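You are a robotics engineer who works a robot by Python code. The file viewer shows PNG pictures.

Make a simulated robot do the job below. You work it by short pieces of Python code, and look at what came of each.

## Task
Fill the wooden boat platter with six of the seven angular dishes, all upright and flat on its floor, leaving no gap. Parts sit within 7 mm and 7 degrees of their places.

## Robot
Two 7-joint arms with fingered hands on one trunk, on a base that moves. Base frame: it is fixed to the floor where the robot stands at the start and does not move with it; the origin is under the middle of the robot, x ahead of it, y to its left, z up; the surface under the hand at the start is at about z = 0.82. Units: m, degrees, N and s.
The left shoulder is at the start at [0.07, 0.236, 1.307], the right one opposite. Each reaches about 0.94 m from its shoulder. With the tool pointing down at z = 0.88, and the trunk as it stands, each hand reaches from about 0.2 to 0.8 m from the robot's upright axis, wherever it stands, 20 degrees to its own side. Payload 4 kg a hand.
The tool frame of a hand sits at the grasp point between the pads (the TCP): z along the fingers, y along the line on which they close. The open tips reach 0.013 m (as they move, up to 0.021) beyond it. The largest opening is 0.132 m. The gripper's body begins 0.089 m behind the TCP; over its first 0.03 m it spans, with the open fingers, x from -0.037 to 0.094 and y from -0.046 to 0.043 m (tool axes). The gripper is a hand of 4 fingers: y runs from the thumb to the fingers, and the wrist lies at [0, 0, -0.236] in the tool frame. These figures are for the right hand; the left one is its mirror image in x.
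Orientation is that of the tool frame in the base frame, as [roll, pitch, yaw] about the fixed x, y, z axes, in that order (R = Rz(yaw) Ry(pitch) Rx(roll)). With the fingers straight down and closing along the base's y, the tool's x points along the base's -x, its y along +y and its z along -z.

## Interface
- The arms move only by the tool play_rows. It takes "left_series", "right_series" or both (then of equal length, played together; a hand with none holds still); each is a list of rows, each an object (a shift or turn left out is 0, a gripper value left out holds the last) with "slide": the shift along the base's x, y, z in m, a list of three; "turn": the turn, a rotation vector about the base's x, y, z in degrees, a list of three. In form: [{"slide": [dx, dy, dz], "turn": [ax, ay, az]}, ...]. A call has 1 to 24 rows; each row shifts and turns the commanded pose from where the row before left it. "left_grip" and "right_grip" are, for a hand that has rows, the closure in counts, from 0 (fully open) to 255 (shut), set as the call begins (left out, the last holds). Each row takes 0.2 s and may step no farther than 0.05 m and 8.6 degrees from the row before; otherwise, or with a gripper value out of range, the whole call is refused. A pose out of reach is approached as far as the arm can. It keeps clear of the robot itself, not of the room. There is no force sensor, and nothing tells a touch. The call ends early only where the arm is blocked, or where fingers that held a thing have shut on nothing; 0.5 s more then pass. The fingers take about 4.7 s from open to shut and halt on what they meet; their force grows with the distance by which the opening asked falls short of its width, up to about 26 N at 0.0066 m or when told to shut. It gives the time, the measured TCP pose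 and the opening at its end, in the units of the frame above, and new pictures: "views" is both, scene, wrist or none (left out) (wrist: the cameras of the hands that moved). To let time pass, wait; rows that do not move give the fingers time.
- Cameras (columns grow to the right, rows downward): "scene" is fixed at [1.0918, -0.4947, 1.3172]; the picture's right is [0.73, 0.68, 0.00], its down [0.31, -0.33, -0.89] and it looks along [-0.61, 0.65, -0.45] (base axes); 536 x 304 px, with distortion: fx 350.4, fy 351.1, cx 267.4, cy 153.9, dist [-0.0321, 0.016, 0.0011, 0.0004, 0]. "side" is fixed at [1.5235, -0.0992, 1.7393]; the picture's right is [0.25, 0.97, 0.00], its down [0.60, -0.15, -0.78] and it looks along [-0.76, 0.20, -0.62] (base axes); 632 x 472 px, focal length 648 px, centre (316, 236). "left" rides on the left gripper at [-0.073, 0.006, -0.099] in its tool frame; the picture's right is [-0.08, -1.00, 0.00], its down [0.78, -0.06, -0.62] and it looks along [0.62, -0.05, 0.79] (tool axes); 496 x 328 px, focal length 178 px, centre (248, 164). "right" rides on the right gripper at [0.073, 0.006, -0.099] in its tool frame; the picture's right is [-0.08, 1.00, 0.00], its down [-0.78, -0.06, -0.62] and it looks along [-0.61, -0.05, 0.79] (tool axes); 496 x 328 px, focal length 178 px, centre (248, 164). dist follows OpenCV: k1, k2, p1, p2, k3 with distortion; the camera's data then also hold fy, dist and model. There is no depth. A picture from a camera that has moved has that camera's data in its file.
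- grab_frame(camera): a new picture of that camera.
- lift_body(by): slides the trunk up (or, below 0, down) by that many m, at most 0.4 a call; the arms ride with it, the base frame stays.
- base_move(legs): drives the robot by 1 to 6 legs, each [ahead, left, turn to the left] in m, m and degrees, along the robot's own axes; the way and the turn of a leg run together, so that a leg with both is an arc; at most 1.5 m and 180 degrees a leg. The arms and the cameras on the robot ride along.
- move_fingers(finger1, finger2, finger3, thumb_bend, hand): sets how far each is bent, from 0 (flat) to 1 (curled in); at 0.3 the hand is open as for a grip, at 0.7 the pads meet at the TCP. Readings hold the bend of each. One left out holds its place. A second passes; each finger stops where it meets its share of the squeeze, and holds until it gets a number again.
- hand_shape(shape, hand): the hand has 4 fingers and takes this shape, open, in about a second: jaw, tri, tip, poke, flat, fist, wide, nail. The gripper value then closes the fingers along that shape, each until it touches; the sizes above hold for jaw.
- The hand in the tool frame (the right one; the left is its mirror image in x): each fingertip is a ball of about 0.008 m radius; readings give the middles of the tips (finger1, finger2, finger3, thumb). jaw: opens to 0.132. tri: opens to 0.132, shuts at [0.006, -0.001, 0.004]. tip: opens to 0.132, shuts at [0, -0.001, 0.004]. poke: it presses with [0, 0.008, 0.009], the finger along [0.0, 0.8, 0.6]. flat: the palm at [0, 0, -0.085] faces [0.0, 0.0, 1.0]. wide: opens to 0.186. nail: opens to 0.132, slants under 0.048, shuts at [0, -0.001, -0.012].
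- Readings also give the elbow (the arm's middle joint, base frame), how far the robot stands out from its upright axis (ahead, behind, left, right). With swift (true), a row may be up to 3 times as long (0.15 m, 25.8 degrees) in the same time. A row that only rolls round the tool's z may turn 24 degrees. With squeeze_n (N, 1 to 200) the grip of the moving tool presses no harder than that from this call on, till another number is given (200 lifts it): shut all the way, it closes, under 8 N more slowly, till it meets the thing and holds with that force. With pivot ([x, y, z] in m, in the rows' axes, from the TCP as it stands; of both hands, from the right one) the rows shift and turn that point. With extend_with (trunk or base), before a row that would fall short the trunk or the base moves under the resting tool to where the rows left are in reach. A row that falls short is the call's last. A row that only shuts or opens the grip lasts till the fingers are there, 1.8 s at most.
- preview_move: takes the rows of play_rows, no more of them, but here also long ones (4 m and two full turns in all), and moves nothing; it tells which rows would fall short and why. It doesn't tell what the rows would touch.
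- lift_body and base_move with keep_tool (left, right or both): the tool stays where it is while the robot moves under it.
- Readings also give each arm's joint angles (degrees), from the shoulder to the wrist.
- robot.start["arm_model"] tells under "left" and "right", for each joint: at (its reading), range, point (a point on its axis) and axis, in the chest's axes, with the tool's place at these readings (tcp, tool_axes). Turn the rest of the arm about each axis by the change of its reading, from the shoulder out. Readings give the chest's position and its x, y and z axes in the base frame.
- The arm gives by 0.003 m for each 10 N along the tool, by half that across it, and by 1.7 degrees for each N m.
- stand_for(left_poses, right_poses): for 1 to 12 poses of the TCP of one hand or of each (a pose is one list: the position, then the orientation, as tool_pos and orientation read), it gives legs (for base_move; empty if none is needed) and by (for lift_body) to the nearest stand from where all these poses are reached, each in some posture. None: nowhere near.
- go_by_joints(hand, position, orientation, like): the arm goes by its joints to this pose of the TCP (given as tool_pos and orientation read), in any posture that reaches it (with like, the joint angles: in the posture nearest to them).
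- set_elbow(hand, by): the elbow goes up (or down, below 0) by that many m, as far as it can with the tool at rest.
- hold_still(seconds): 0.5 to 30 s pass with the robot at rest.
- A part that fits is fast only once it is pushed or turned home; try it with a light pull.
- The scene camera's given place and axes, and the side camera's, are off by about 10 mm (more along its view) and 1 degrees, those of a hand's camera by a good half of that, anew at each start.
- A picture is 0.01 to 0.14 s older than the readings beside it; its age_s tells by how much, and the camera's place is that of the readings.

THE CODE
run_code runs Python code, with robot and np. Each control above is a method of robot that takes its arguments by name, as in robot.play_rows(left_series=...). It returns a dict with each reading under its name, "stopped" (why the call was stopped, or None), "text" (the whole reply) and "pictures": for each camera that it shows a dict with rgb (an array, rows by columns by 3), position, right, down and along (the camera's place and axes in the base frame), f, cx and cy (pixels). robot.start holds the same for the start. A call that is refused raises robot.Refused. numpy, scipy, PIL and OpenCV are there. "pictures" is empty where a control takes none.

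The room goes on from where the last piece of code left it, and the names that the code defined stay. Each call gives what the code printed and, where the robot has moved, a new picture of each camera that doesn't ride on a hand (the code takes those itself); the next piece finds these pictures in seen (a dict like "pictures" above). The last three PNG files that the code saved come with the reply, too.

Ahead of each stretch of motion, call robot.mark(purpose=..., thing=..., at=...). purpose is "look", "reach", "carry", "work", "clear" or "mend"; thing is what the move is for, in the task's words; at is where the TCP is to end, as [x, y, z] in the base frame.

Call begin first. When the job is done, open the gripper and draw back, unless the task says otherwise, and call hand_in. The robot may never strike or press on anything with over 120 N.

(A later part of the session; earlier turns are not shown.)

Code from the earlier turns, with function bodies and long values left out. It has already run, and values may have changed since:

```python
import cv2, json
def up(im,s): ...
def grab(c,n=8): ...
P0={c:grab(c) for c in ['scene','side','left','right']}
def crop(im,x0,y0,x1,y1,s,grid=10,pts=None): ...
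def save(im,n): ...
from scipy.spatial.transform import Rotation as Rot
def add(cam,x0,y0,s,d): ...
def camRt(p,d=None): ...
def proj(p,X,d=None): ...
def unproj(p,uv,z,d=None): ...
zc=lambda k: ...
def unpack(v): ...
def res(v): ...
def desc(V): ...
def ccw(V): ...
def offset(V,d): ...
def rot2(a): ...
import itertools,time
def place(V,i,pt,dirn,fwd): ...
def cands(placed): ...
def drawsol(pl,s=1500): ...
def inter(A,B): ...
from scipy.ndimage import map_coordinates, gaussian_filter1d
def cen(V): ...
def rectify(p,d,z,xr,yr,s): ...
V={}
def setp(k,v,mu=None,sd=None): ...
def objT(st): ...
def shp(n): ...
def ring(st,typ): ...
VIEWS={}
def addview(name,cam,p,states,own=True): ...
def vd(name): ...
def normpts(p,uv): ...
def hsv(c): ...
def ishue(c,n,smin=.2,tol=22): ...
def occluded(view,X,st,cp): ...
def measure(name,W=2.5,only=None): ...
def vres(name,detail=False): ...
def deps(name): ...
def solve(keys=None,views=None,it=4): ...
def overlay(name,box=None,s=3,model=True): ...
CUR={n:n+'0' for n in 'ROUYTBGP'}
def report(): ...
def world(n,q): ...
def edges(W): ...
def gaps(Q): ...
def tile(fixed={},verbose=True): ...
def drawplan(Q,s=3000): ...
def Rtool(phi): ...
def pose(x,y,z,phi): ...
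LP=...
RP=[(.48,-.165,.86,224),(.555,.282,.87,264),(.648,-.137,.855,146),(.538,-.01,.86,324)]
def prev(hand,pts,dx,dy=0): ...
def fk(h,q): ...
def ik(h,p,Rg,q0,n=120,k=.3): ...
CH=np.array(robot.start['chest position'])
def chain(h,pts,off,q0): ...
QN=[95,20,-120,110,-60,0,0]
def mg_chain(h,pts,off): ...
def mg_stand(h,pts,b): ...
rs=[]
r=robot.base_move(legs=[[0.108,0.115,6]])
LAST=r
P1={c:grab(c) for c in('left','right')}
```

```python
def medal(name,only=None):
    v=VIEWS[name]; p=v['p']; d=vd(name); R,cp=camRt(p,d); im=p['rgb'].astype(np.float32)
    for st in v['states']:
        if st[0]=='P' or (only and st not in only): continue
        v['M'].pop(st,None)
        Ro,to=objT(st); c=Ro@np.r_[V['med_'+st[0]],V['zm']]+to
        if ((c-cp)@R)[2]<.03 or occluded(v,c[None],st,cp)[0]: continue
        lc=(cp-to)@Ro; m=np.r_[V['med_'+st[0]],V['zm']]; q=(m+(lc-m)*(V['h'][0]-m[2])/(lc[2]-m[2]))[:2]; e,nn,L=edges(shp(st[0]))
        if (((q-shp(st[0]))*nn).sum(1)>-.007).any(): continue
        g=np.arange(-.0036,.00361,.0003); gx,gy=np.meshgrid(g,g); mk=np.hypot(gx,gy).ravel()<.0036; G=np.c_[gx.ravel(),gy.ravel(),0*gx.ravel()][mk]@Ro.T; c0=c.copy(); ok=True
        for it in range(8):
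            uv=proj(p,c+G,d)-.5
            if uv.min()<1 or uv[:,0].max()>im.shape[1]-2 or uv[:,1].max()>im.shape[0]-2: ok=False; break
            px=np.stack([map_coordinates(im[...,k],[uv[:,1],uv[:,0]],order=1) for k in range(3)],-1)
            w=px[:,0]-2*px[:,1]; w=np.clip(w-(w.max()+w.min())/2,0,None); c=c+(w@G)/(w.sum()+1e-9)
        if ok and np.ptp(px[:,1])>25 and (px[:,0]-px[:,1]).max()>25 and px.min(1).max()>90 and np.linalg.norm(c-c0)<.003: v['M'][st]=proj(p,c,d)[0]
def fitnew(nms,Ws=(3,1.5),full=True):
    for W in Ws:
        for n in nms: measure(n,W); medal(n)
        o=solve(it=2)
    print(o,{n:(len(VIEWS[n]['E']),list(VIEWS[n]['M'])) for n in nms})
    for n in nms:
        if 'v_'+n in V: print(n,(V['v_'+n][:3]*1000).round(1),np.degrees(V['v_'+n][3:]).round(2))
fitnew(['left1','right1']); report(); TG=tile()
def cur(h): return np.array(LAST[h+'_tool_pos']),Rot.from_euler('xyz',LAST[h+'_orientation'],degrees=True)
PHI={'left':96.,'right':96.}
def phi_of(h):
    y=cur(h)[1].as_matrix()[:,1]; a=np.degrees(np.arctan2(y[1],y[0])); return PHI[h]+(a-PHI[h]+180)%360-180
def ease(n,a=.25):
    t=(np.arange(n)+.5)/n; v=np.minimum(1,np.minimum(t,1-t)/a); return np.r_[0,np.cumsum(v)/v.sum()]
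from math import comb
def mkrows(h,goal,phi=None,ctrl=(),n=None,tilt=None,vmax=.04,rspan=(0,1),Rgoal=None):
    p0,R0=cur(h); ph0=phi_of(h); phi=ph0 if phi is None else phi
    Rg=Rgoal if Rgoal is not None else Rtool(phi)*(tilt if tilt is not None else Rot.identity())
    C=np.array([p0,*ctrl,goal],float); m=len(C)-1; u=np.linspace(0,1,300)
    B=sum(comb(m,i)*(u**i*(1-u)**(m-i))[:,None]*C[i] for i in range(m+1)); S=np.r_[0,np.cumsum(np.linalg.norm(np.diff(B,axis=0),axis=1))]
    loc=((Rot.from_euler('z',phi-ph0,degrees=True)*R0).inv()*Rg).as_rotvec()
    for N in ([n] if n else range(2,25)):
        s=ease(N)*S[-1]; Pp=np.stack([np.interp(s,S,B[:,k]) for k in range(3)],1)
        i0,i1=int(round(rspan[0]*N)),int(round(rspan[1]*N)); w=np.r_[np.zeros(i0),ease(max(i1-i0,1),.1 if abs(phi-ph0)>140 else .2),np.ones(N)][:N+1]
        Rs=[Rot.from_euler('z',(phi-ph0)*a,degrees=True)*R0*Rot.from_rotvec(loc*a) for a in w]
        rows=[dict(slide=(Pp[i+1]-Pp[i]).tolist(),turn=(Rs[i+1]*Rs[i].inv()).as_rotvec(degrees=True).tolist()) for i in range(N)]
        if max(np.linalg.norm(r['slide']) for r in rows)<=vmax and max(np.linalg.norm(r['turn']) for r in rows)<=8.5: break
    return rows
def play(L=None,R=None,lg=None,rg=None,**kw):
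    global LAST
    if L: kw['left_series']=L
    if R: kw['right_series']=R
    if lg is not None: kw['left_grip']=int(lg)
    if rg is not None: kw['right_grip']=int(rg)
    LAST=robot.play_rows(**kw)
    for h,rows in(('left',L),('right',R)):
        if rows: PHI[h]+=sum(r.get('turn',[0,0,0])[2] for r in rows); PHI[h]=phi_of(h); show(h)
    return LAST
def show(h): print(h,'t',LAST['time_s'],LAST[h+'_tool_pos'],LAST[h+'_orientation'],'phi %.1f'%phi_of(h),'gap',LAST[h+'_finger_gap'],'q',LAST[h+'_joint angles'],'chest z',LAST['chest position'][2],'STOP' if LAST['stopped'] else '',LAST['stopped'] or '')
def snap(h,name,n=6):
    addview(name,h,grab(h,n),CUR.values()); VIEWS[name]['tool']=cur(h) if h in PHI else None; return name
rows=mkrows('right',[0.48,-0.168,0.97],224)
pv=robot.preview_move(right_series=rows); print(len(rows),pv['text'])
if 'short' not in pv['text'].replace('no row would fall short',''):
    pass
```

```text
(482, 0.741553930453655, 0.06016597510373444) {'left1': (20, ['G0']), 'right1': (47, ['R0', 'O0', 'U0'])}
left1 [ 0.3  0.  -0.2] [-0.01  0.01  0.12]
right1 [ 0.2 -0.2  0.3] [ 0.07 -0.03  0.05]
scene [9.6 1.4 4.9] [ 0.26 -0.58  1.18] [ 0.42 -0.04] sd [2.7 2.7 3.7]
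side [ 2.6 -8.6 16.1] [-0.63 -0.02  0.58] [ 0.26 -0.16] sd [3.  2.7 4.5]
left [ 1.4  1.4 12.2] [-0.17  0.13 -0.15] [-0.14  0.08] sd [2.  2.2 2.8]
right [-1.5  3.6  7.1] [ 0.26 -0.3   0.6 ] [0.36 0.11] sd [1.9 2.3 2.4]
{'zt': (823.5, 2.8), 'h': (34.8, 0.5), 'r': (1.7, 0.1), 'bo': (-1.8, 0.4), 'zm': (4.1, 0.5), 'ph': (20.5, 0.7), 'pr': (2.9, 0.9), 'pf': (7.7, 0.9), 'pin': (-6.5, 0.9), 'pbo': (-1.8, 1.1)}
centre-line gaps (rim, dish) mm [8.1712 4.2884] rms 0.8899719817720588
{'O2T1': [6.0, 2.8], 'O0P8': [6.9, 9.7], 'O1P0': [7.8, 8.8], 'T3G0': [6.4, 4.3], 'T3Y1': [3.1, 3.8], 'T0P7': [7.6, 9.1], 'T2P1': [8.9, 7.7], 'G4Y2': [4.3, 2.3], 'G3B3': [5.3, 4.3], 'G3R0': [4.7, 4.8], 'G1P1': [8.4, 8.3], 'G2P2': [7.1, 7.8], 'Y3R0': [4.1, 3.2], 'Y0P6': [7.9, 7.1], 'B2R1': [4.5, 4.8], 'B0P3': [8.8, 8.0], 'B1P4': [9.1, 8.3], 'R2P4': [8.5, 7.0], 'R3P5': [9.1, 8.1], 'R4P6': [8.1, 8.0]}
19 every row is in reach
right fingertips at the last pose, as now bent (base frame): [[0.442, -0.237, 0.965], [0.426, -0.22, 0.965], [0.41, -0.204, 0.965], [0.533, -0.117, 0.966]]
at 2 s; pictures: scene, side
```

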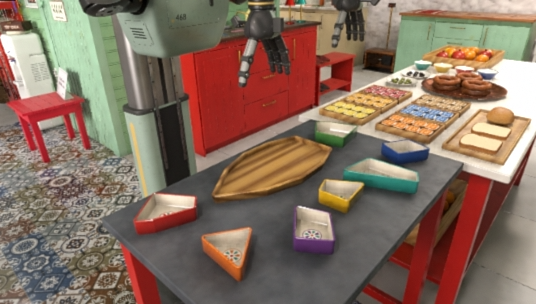

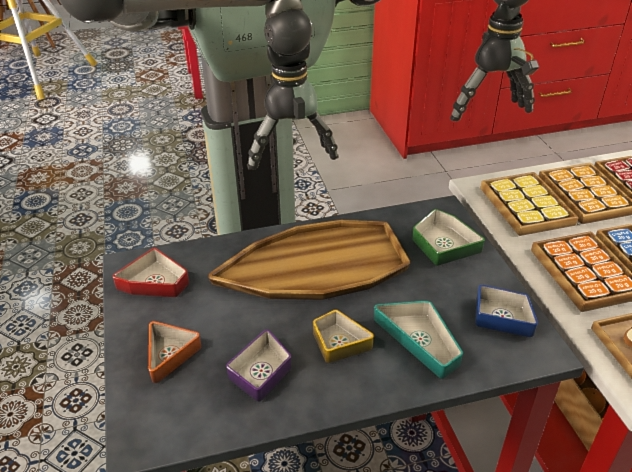

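```python
robot.mark(purpose='reach',thing='red dish',at=[0.48,-0.168,0.97])
play(R=rows)
robot.mark(purpose='reach',thing='teal dish',at=[0.769,0.30,0.97])
try:
    LAST=robot.go_by_joints(hand='left',position=[0.769,0.30,0.97],orientation=pose(0,0,0,102)[3:],like=[100,15,-120,65,-62,20,-125])
    print(LAST['text'])
    PHI['left']=phi_of('left')
except robot.Refused as e: print('refused',e)
snap('right','right2'); snap('left','left2')
save(overlay('left2'),'a.png'); save(overlay('right2'),'b.png')
```

```text
right t 6.8 [0.4776, -0.1699, 0.9704] [179.7, 0.2, -46.1] phi 223.9 gap 0.1321 q [119.6, 71.2, -129.8, 137.8, -75.6, -2.0, -64.8] chest z 1.308  
time_s: 13.0
left_tool_pos: [0.7697, 0.3011, 0.9707]
left_orientation: [180.0, -0.1, -167.8]
left_finger_gap: 0.1321
left_shape: jaw
left_bend: [0.3, 0.3, 0.3, 0.3]
left_fingertips: [[-0.023, 0.0744, 0.0056], [0.0007, 0.0733, 0.0053], [0.0227, 0.0736, 0.0049], [0.0, -0.076, 0.0036]]
left_joint angles: [99.0, 3.1, -123.8, 47.5, -70.4, 28.8, -127.0]
left_elbow: [0.4938, 0.3917, 1.3434]
right_tool_pos: [0.4799, -0.1702, 0.9699]
right_orientation: [179.8, 0.3, -46.1]
right_finger_gap: 0.1321
right_shape: jaw
right_bend: [0.3, 0.3, 0.3, 0.3]
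right_fingertips: [[0.0225, 0.0736, 0.0049], [-0.0005, 0.0743, 0.0055], [-0.0226, 0.074, 0.0051], [-0.0003, -0.0753, 0.0041]]
right_joint angles: [120.6, 71.3, -130.6, 138.2, -75.5, -1.9, -64.6]
right_elbow: [0.3552, -0.4135, 1.3578]
trunk travel left (down, up): [-0.787, 0.153]
robot x, y, heading: [0.1039, 0.1201, 6.0]
stands out: [0.782, 0.288, 0.312, 0.634]
chest position: [0.1084, 0.119, 1.3081]
chest axes: [[0.9945, 0.1042, -0.0036], [-0.1042, 0.9946, 0.0013], [0.0038, -0.0009, 1.0]]
at 13 s; pictures: scene, side, a.png, b.png
```

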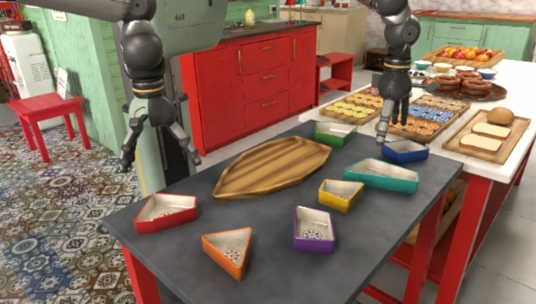

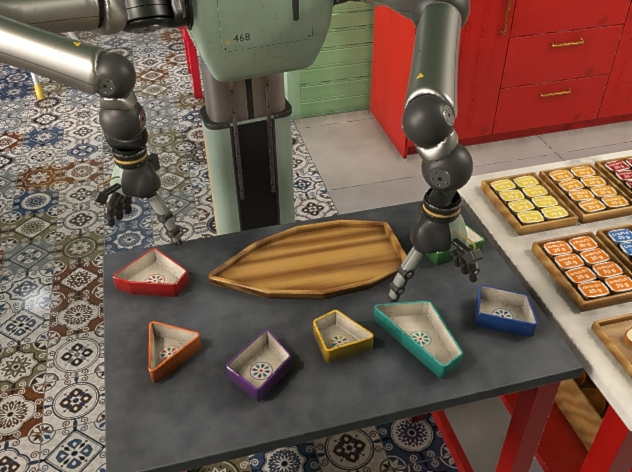

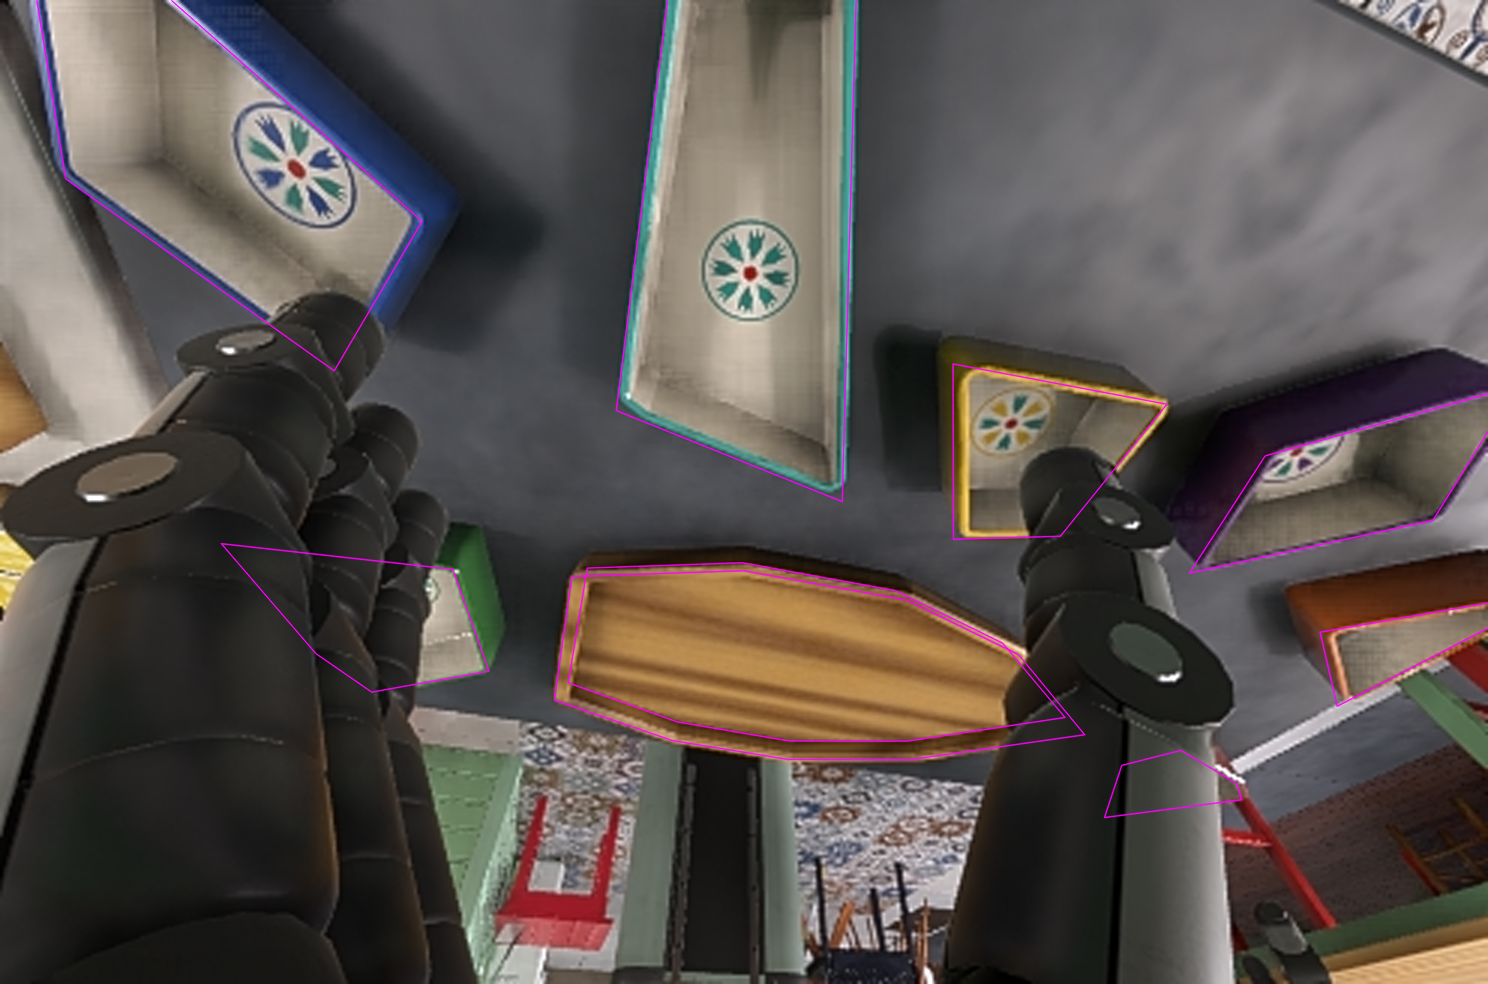

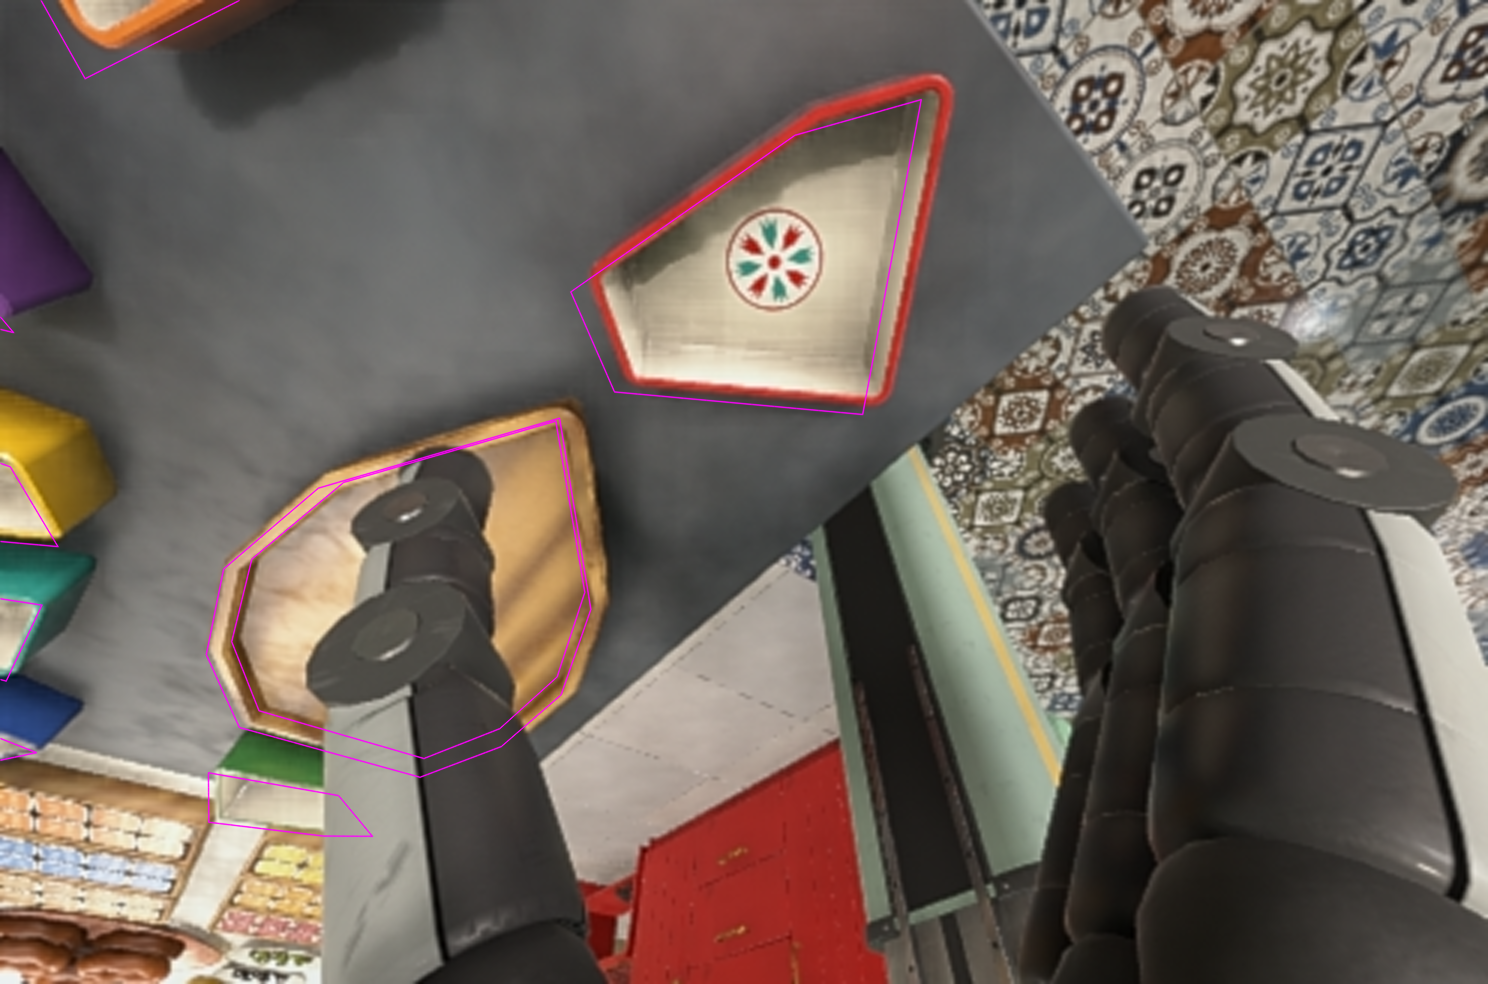

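```python
VIEWS['right2']['M']['R0']=np.array([774,262])/3
for k,uv in dict(T0=(750,272),B0=(297,168),Y0=(1011,423)).items(): VIEWS['left2']['M'][k]=np.array(uv)/3
def solve_plain(**kw):
    return solve(it=12,**kw)
print(solve_plain())
fitnew(['left2','right2'],Ws=(5,3,1.5)); fitnew(list(VIEWS),Ws=(1.5,)); report(); TG=tile()
for n in 'ROUYTBGP': print(n,[np.round(x,1) for x in desc(shp(n))])
def tips(h):
    p,R=cur(h); return R.apply(np.array(LAST[h+'_fingertips']))+p
def drawtips(c,name,hs,box,s):
    v=VIEWS[name]; R,cp=camRt(v['p'],vd(name))
    for h in hs:
        for T in tips(h):
            w=T-cp; w/=np.linalg.norm(w); a=np.cross(w,[0,0,1.]); a/=np.linalg.norm(a); b=np.cross(w,a); th=np.linspace(0,2*np.pi,40)[:,None]
            uv=proj(v['p'],T+.008*(np.cos(th)*a+np.sin(th)*b),vd(name))
            cv2.polylines(c,[np.round((uv-box[:2])*s).astype(np.int32)],True,(255,255,0),1,cv2.LINE_AA)
    return c
save(drawtips(overlay('left2'),'left2',['left'],(0,0),3),'a.png'); save(drawtips(overlay('right2'),'right2',['right'],(0,0),3),'b.png')
snap('side','side2'); snap('scene','scene2')
ims=[]
for nm,b in (('side2',(95,180,195,255)),('side2',(383,235,483,310)),('scene2',(110,115,210,190)),('scene2',(345,85,445,160))): ims.append(drawtips(overlay(nm,b,7,False),nm,['left','right'],b,7))
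save(np.vstack([np.hstack(ims[:2]),np.hstack(ims[2:])]),'c.png')
```

```text
(490, 0.733312821261833, 0.05714285714285714)
(628, 0.7519453433763859, 0.06687898089171974) {'left2': (44, ['Y0', 'T0', 'B0']), 'right2': (25, ['R0'])}
left2 [0.  0.2 0.2] [-0.04 -0.13  0.16]
right2 [-0.2 -0.1  0.3] [-0.06  0.01  0.04]
(616, 0.7542518166552247, 0.05844155844155844) {'scene0': (47, ['O0', 'U0']), 'side0': (60, ['R0', 'O0', 'U0', 'Y0', 'T0', 'G0']), 'left0': (15, []), 'right0': (34, ['O0', 'Y0', 'G0']), 'left1': (20, ['G0']), 'right1': (46, ['R0', 'O0', 'U0']), 'right2': (24, ['R0']), 'left2': (43, ['Y0', 'T0', 'B0'])}
left0 [-0.  -0.2  0.1] [ 0.05  0.06 -0.2 ]
right0 [-0.5  0.4 -0.4] [-0.03 -0.01 -0.01]
left1 [ 0.2  0.1 -0.3] [-0.01  0.09  0.02]
right1 [ 0.6 -0.2  0.2] [ 0.08 -0.01  0.02]
right2 [-0.2 -0.1  0.3] [-0.04 -0.    0.04]
left2 [-0.   0.2  0.2] [-0.05 -0.14  0.18]
scene [ 9.2  2.3 -3.5] [ 0.2  -0.7   1.14] [0.5  0.09] sd [1.6 2.4 2. ]
side [ 0.7 -3.7  9.8] [-0.47 -0.13  0.57] [0.39 0.12] sd [2.1 2.4 2.6]
left [ 5.   2.6 12.3] [-0.05  0.09 -0.05] [0.05 0.19] sd [0.9 1.7 2.2]
right [-6.5  3.4  6. ] [ 0.05 -0.29  0.57] [0.54 0.4 ] sd [0.5 1.6 2.1]
{'zt': (823.4, 2.7), 'h': (34.9, 0.4), 'r': (1.7, 0.1), 'bo': (-1.0, 0.3), 'zm': (4.0, 0.4), 'ph': (20.3, 0.6), 'pr': (2.4, 0.8), 'pf': (8.0, 0.7), 'pin': (-7.0, 0.8), 'pbo': (-1.7, 0.9)}
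centre-line gaps (rim, dish) mm [8.8647 5.6029] rms 0.589791645263554
{'O2T1': [6.8, 4.6], 'O0P8': [7.7, 10.2], 'O1P0': [8.9, 9.0], 'T3G0': [6.5, 5.9], 'T3Y1': [5.5, 5.0], 'T0P7': [8.6, 9.5], 'T2P1': [9.8, 8.2], 'G4Y2': [4.8, 5.0], 'G3B3': [6.0, 5.7], 'G3R0': [5.9, 6.0], 'G1P1': [9.2, 9.1], 'G2P2': [8.2, 8.1], 'Y3R0': [5.6, 5.1], 'Y0P6': [8.3, 8.4], 'B2R1': [5.5, 5.7], 'B0P3': [9.1, 8.5], 'B1P4': [9.3, 9.0], 'R2P4': [9.3, 8.6], 'R3P5': [9.3, 8.1], 'R4P6': [8.8, 9.2]}
R [array([110.6, 108. ,  44.1,  92.4,  41. ]), array([ 76.6,  85.5, 107.8, 109.3, 160.9]), np.float64(-94.0)]
O [array([107. , 115.3, 127.9]), array([58. , 70.2, 51.9]), np.float64(-58.0)]
U [array([108.8,  78. ,  90. ,  78.7]), array([ 92.4,  73.4, 109. ,  85.1]), np.float64(-75.9)]
Y [array([53.6, 97.8, 95.4, 78.6]), array([103.7, 102.5,  65.9,  87.8]), np.float64(-63.0)]
T [array([111.7, 136.6,  48.8, 191. ]), array([ 58.2, 102. , 114. ,  85.8]), np.float64(-121.1)]
B [array([ 90.2,  78.8, 107.4,  79.2]), array([ 83.5, 109.3,  73. ,  94.1]), np.float64(-76.0)]
G [array([ 88.8,  49. ,  96.2, 116.2,  97.2]), array([114.2,  92.7, 160.9,  79.6,  92.7]), np.float64(-126.8)]
P [array([138. , 106. , 102.3, 103.6, 141. , 101.4, 104.3, 103.4, 140.5]), array([ 68.8, 162.5, 161. , 162.5, 109.6, 109.6, 162.6, 161.5, 162. ]), np.float64(-668.1)]
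at 13 s; pictures: a.png, b.png, c.png
```

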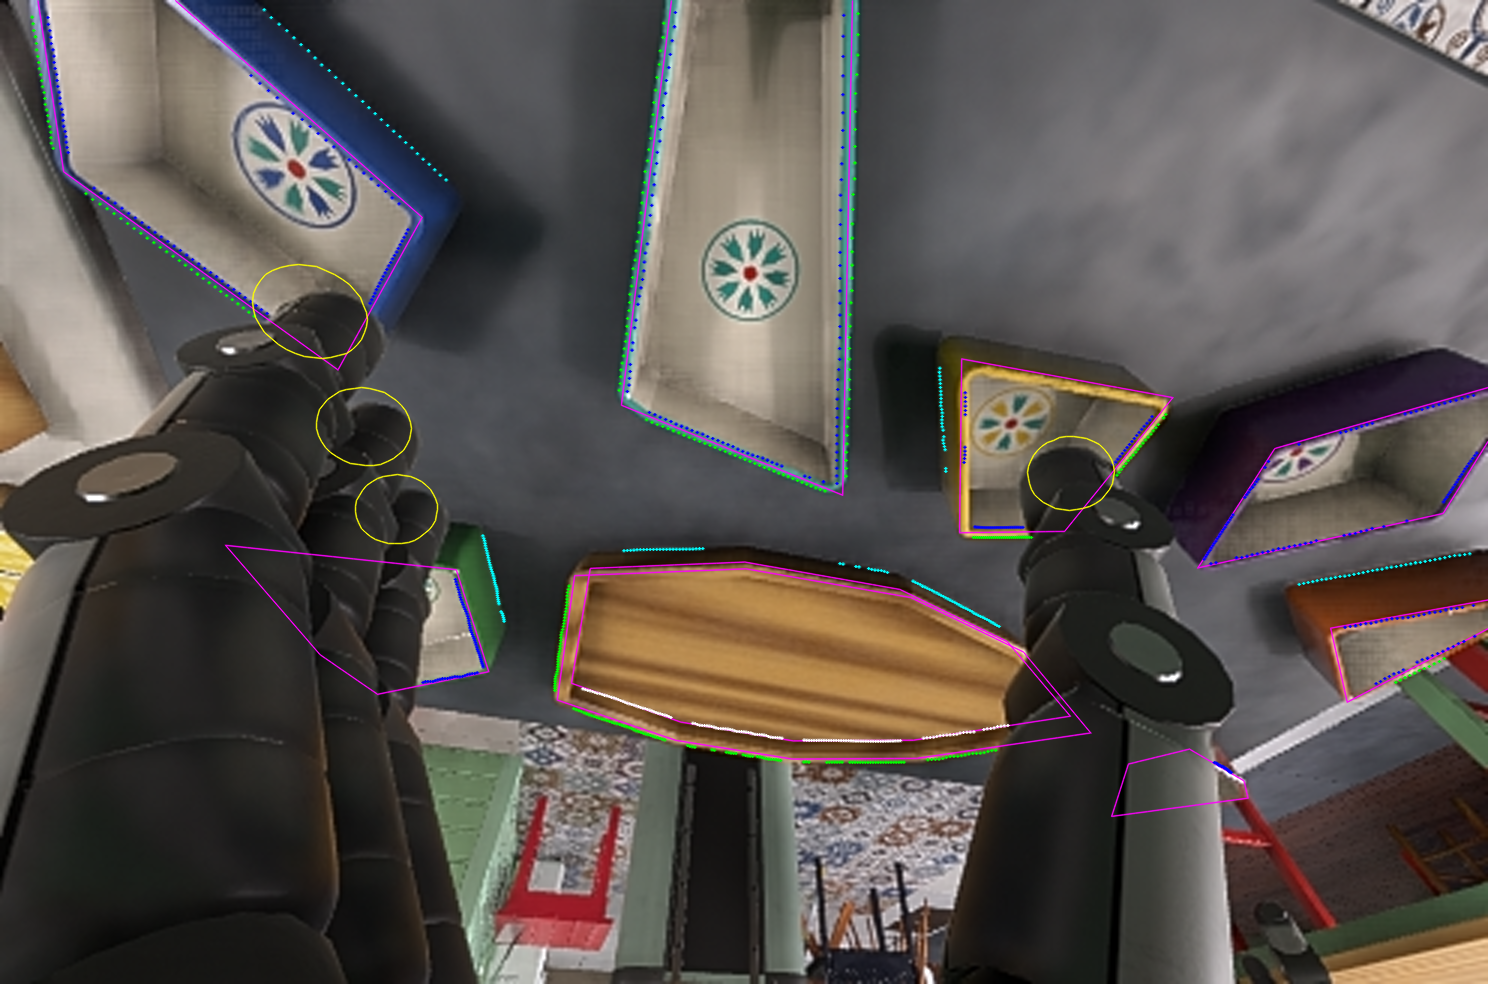

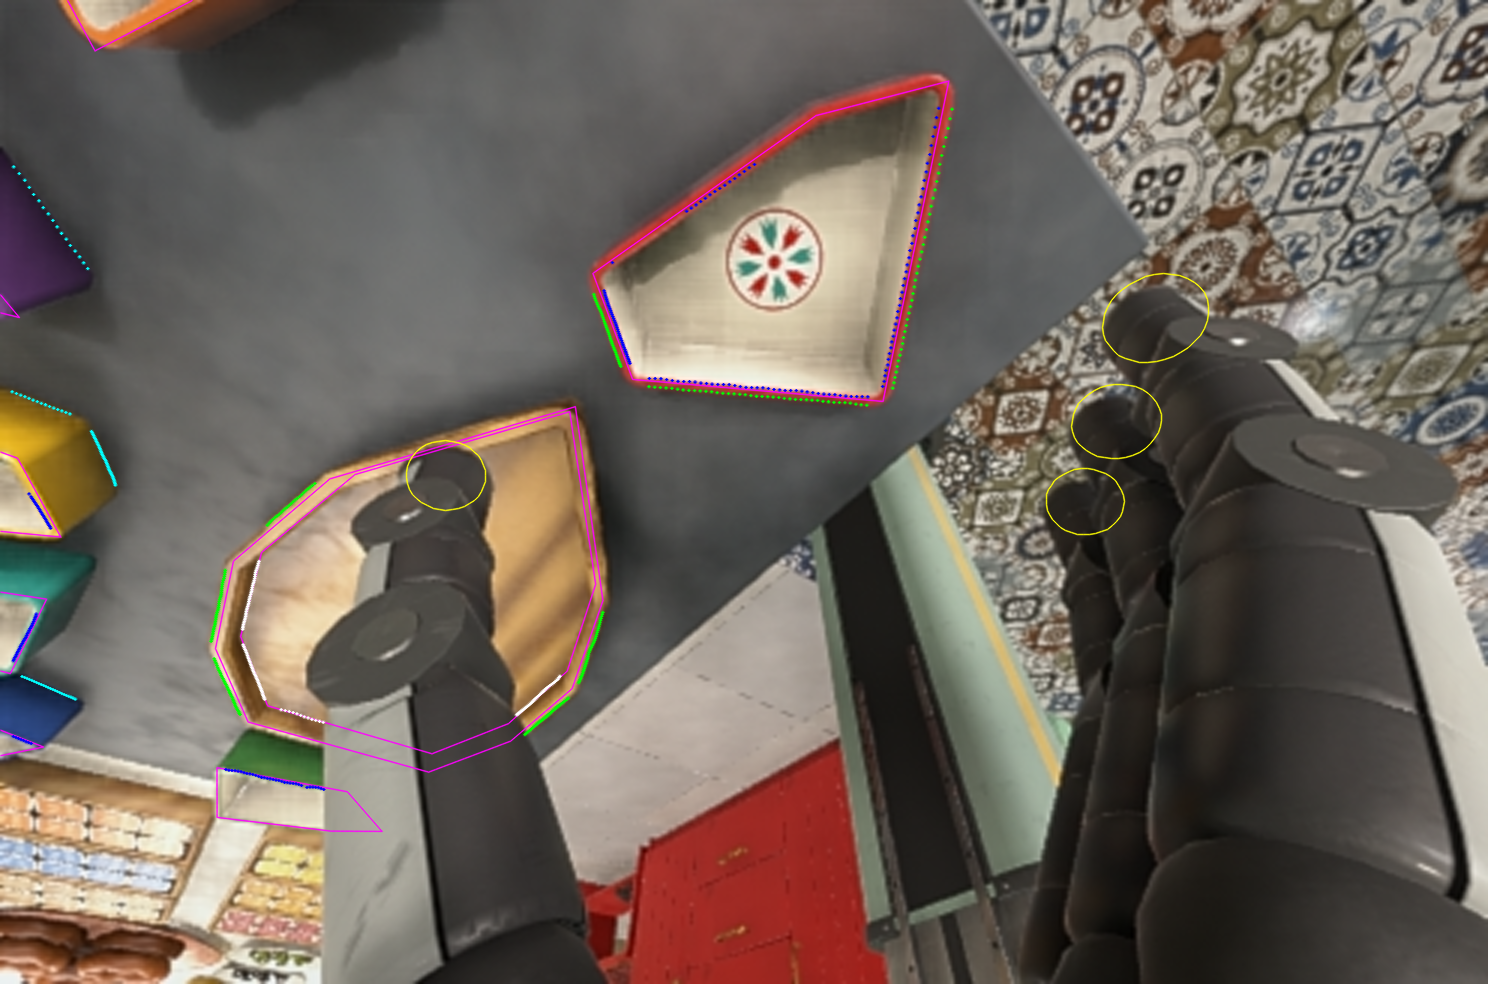

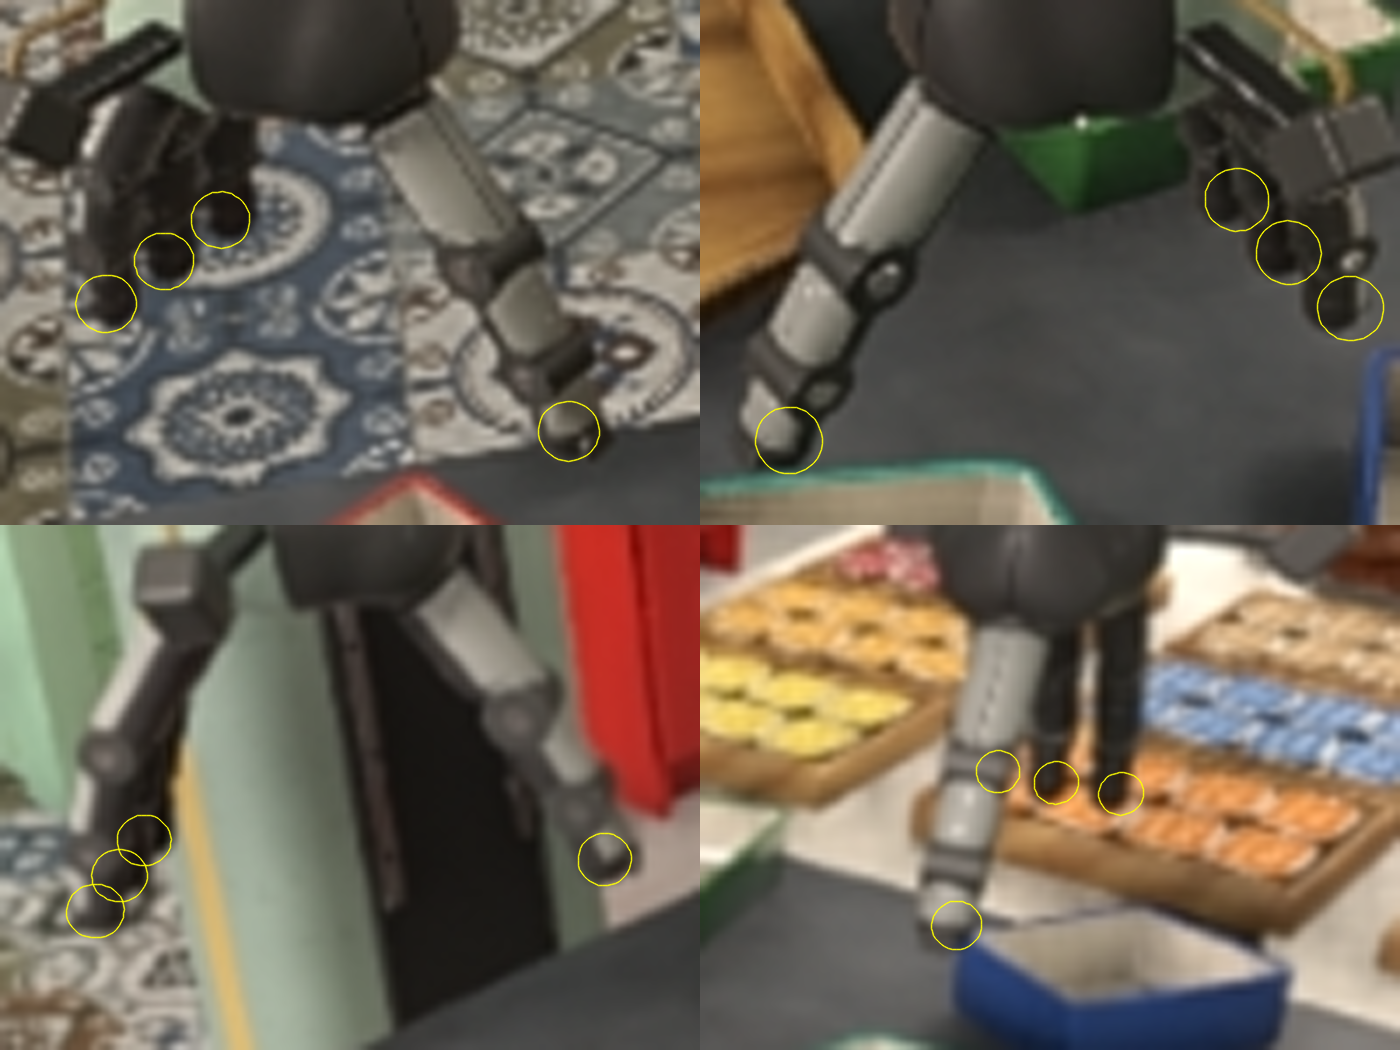

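```python
_vres0=vres
def vres(name,detail=False):
    r,keys=_vres0(name,True); v=VIEWS[name]
    if 'X' in v:
        X,uv,sd=v['X']; r=np.r_[r,((proj(v['p'],X,vd(name))-uv)/sd).ravel()]; keys=keys+[('tip',i) for i in range(len(X))]
    return (r,keys) if detail else r
for nm in ('left0','right0','left2','right2'):
    v=VIEWS[nm]; h=v['cam']; src=robot.start if nm[-1]=='0' else LAST
    Rt=Rot.from_euler('xyz',src[h+'_orientation'],degrees=True); print(nm,Rt.inv().apply(v['t0']-src[h+'_tool_pos']),(Rt.inv()*Rot.from_matrix(v['R0'])).as_euler('zyx',degrees=True))
VIEWS['left2']['X']=(tips('left'),np.array([(333,333),(377,438),(412,520),(1062,482)])/3,2.0)
VIEWS['right2']['X']=(tips('right'),np.array([(1150,326),(1110,431),(1080,511),(449,482)])/3,2.0)
VIEWS['side2']['X']=(np.r_[tips('right'),tips('left')[[0,3]]],np.r_[np.array([(106,298),(166,256),(224,213),(573,428)])/7+[95,180],np.array([(1337-700,303),(781-700,434)])/7+[383,235]],.8)
VIEWS['scene2']['X']=(np.r_[tips('right')[[0,3]],tips('left')[[0,1,3]]],np.r_[np.array([(96,906-525),(608,856-525)])/7+[110,115],np.array([(1117-700,788-525),(1050-700,777-525),(950-700,921-525)])/7+[345,85]],.8)
fitnew(list(VIEWS),Ws=(2.5,1.5,)); report(); TG=tile()
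for nm in ('left2','right2','side2','scene2'):
    X,uv,sd=VIEWS[nm]['X']; print(nm,(proj(VIEWS[nm]['p'],X,vd(nm))-uv).round(1).tolist())
save(crop(VIEWS['left2']['p']['rgb'],190,95,410,200,7,grid=0),'a.png')
save(crop(VIEWS['right2']['p']['rgb'],60,100,240,260,8,grid=0),'b.png')
```

```text
left0 [-0.0734  0.0061 -0.0988] [-95.7107  37.9995   3.6533]
right0 [ 0.0728  0.0073 -0.0963] [ 95.8456 -37.8388   3.5754]
left2 [-0.0726  0.0051 -0.0982] [-95.6954  38.0251   3.4591]
right2 [ 0.0721  0.0064 -0.0984] [ 95.6689 -37.9185   3.5137]
(868, 0.724011694008616, 0.0576036866359447) {'scene0': (46, ['O0', 'U0']), 'side0': (60, ['R0', 'O0', 'U0', 'Y0', 'T0', 'G0']), 'left0': (15, []), 'right0': (33, ['O0', 'Y0', 'G0']), 'left1': (20, ['G0']), 'right1': (44, ['R0', 'O0', 'U0']), 'right2': (25, ['R0']), 'left2': (44, ['Y0', 'T0', 'B0']), 'side2': (57, ['R0', 'O0', 'U0', 'Y0', 'T0']), 'scene2': (45, ['O0', 'U0'])}
left0 [-0.3 -0.  -0.4] [ 0.04 -0.04 -0.06]
right0 [-0.6  0.4 -0.5] [-0.05 -0.04 -0.02]
left1 [-0.   0.3 -0.1] [-0.08  0.11 -0.07]
right1 [0.7 0.2 0.2] [0.06 0.02 0.04]
right2 [-0.2 -0.6  0.4] [-0.01 -0.01  0.03]
left2 [ 0.4 -0.3  0.6] [ 0.04 -0.06  0.13]
scene [10.   3.6 -6.9] [ 0.2  -0.7   1.14] [0.57 0.11] sd [1.3 0.8 0.9]
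side [ 2.3 -3.5  4.1] [-0.5  -0.15  0.55] [0.42 0.2 ] sd [1.6 1.2 1.1]
left [ 3.1  1.2 11. ] [-0.1   0.04 -0.03] [0.07 0.19] sd [0.7 0.6 0.7]
right [-6.3  2.6  6. ] [ 0.02 -0.28  0.54] [0.54 0.37] sd [0.5 0.5 0.5]
{'zt': (821.4, 0.7), 'h': (35.3, 0.4), 'r': (1.7, 0.1), 'bo': (-1.1, 0.3), 'zm': (4.1, 0.4), 'ph': (20.1, 0.6), 'pr': (2.9, 0.8), 'pf': (8.1, 0.6), 'pin': (-6.5, 0.8), 'pbo': (-1.5, 0.8)}
centre-line gaps (rim, dish) mm [8.6074 5.5209] rms 0.6165691243530539
{'O2T1': [6.9, 4.3], 'O0P8': [7.5, 9.8], 'O1P0': [8.4, 9.0], 'T3G0': [6.4, 5.6], 'T3Y1': [5.7, 4.7], 'T0P7': [8.3, 9.3], 'T2P1': [9.6, 7.8], 'G4Y2': [4.6, 5.3], 'G3B3': [6.1, 5.5], 'G3R0': [5.7, 5.8], 'G1P1': [9.2, 8.9], 'G2P2': [7.8, 7.9], 'Y3R0': [5.5, 5.2], 'Y0P6': [8.3, 8.0], 'B2R1': [5.5, 5.5], 'B0P3': [8.9, 8.1], 'B1P4': [9.0, 8.8], 'R2P4': [9.0, 8.5], 'R3P5': [9.0, 7.8], 'R4P6': [9.0, 8.7]}
left2 [[-2.9, -2.8], [-0.7, -0.5], [-2.1, -1.0], [3.4, 0.1]]
right2 [[0.6, -0.1], [1.2, -1.2], [0.8, -1.4], [-1.1, -0.6]]
side2 [[0.4, 0.2], [0.1, 0.2], [-0.2, 0.5], [-0.6, -0.2], [0.4, 0.1], [-0.0, 0.0]]
scene2 [[0.1, 0.0], [-0.6, -0.1], [-0.3, 0.4], [0.0, 0.5], [0.1, 0.1]]
at 13 s; pictures: a.png, b.png
```

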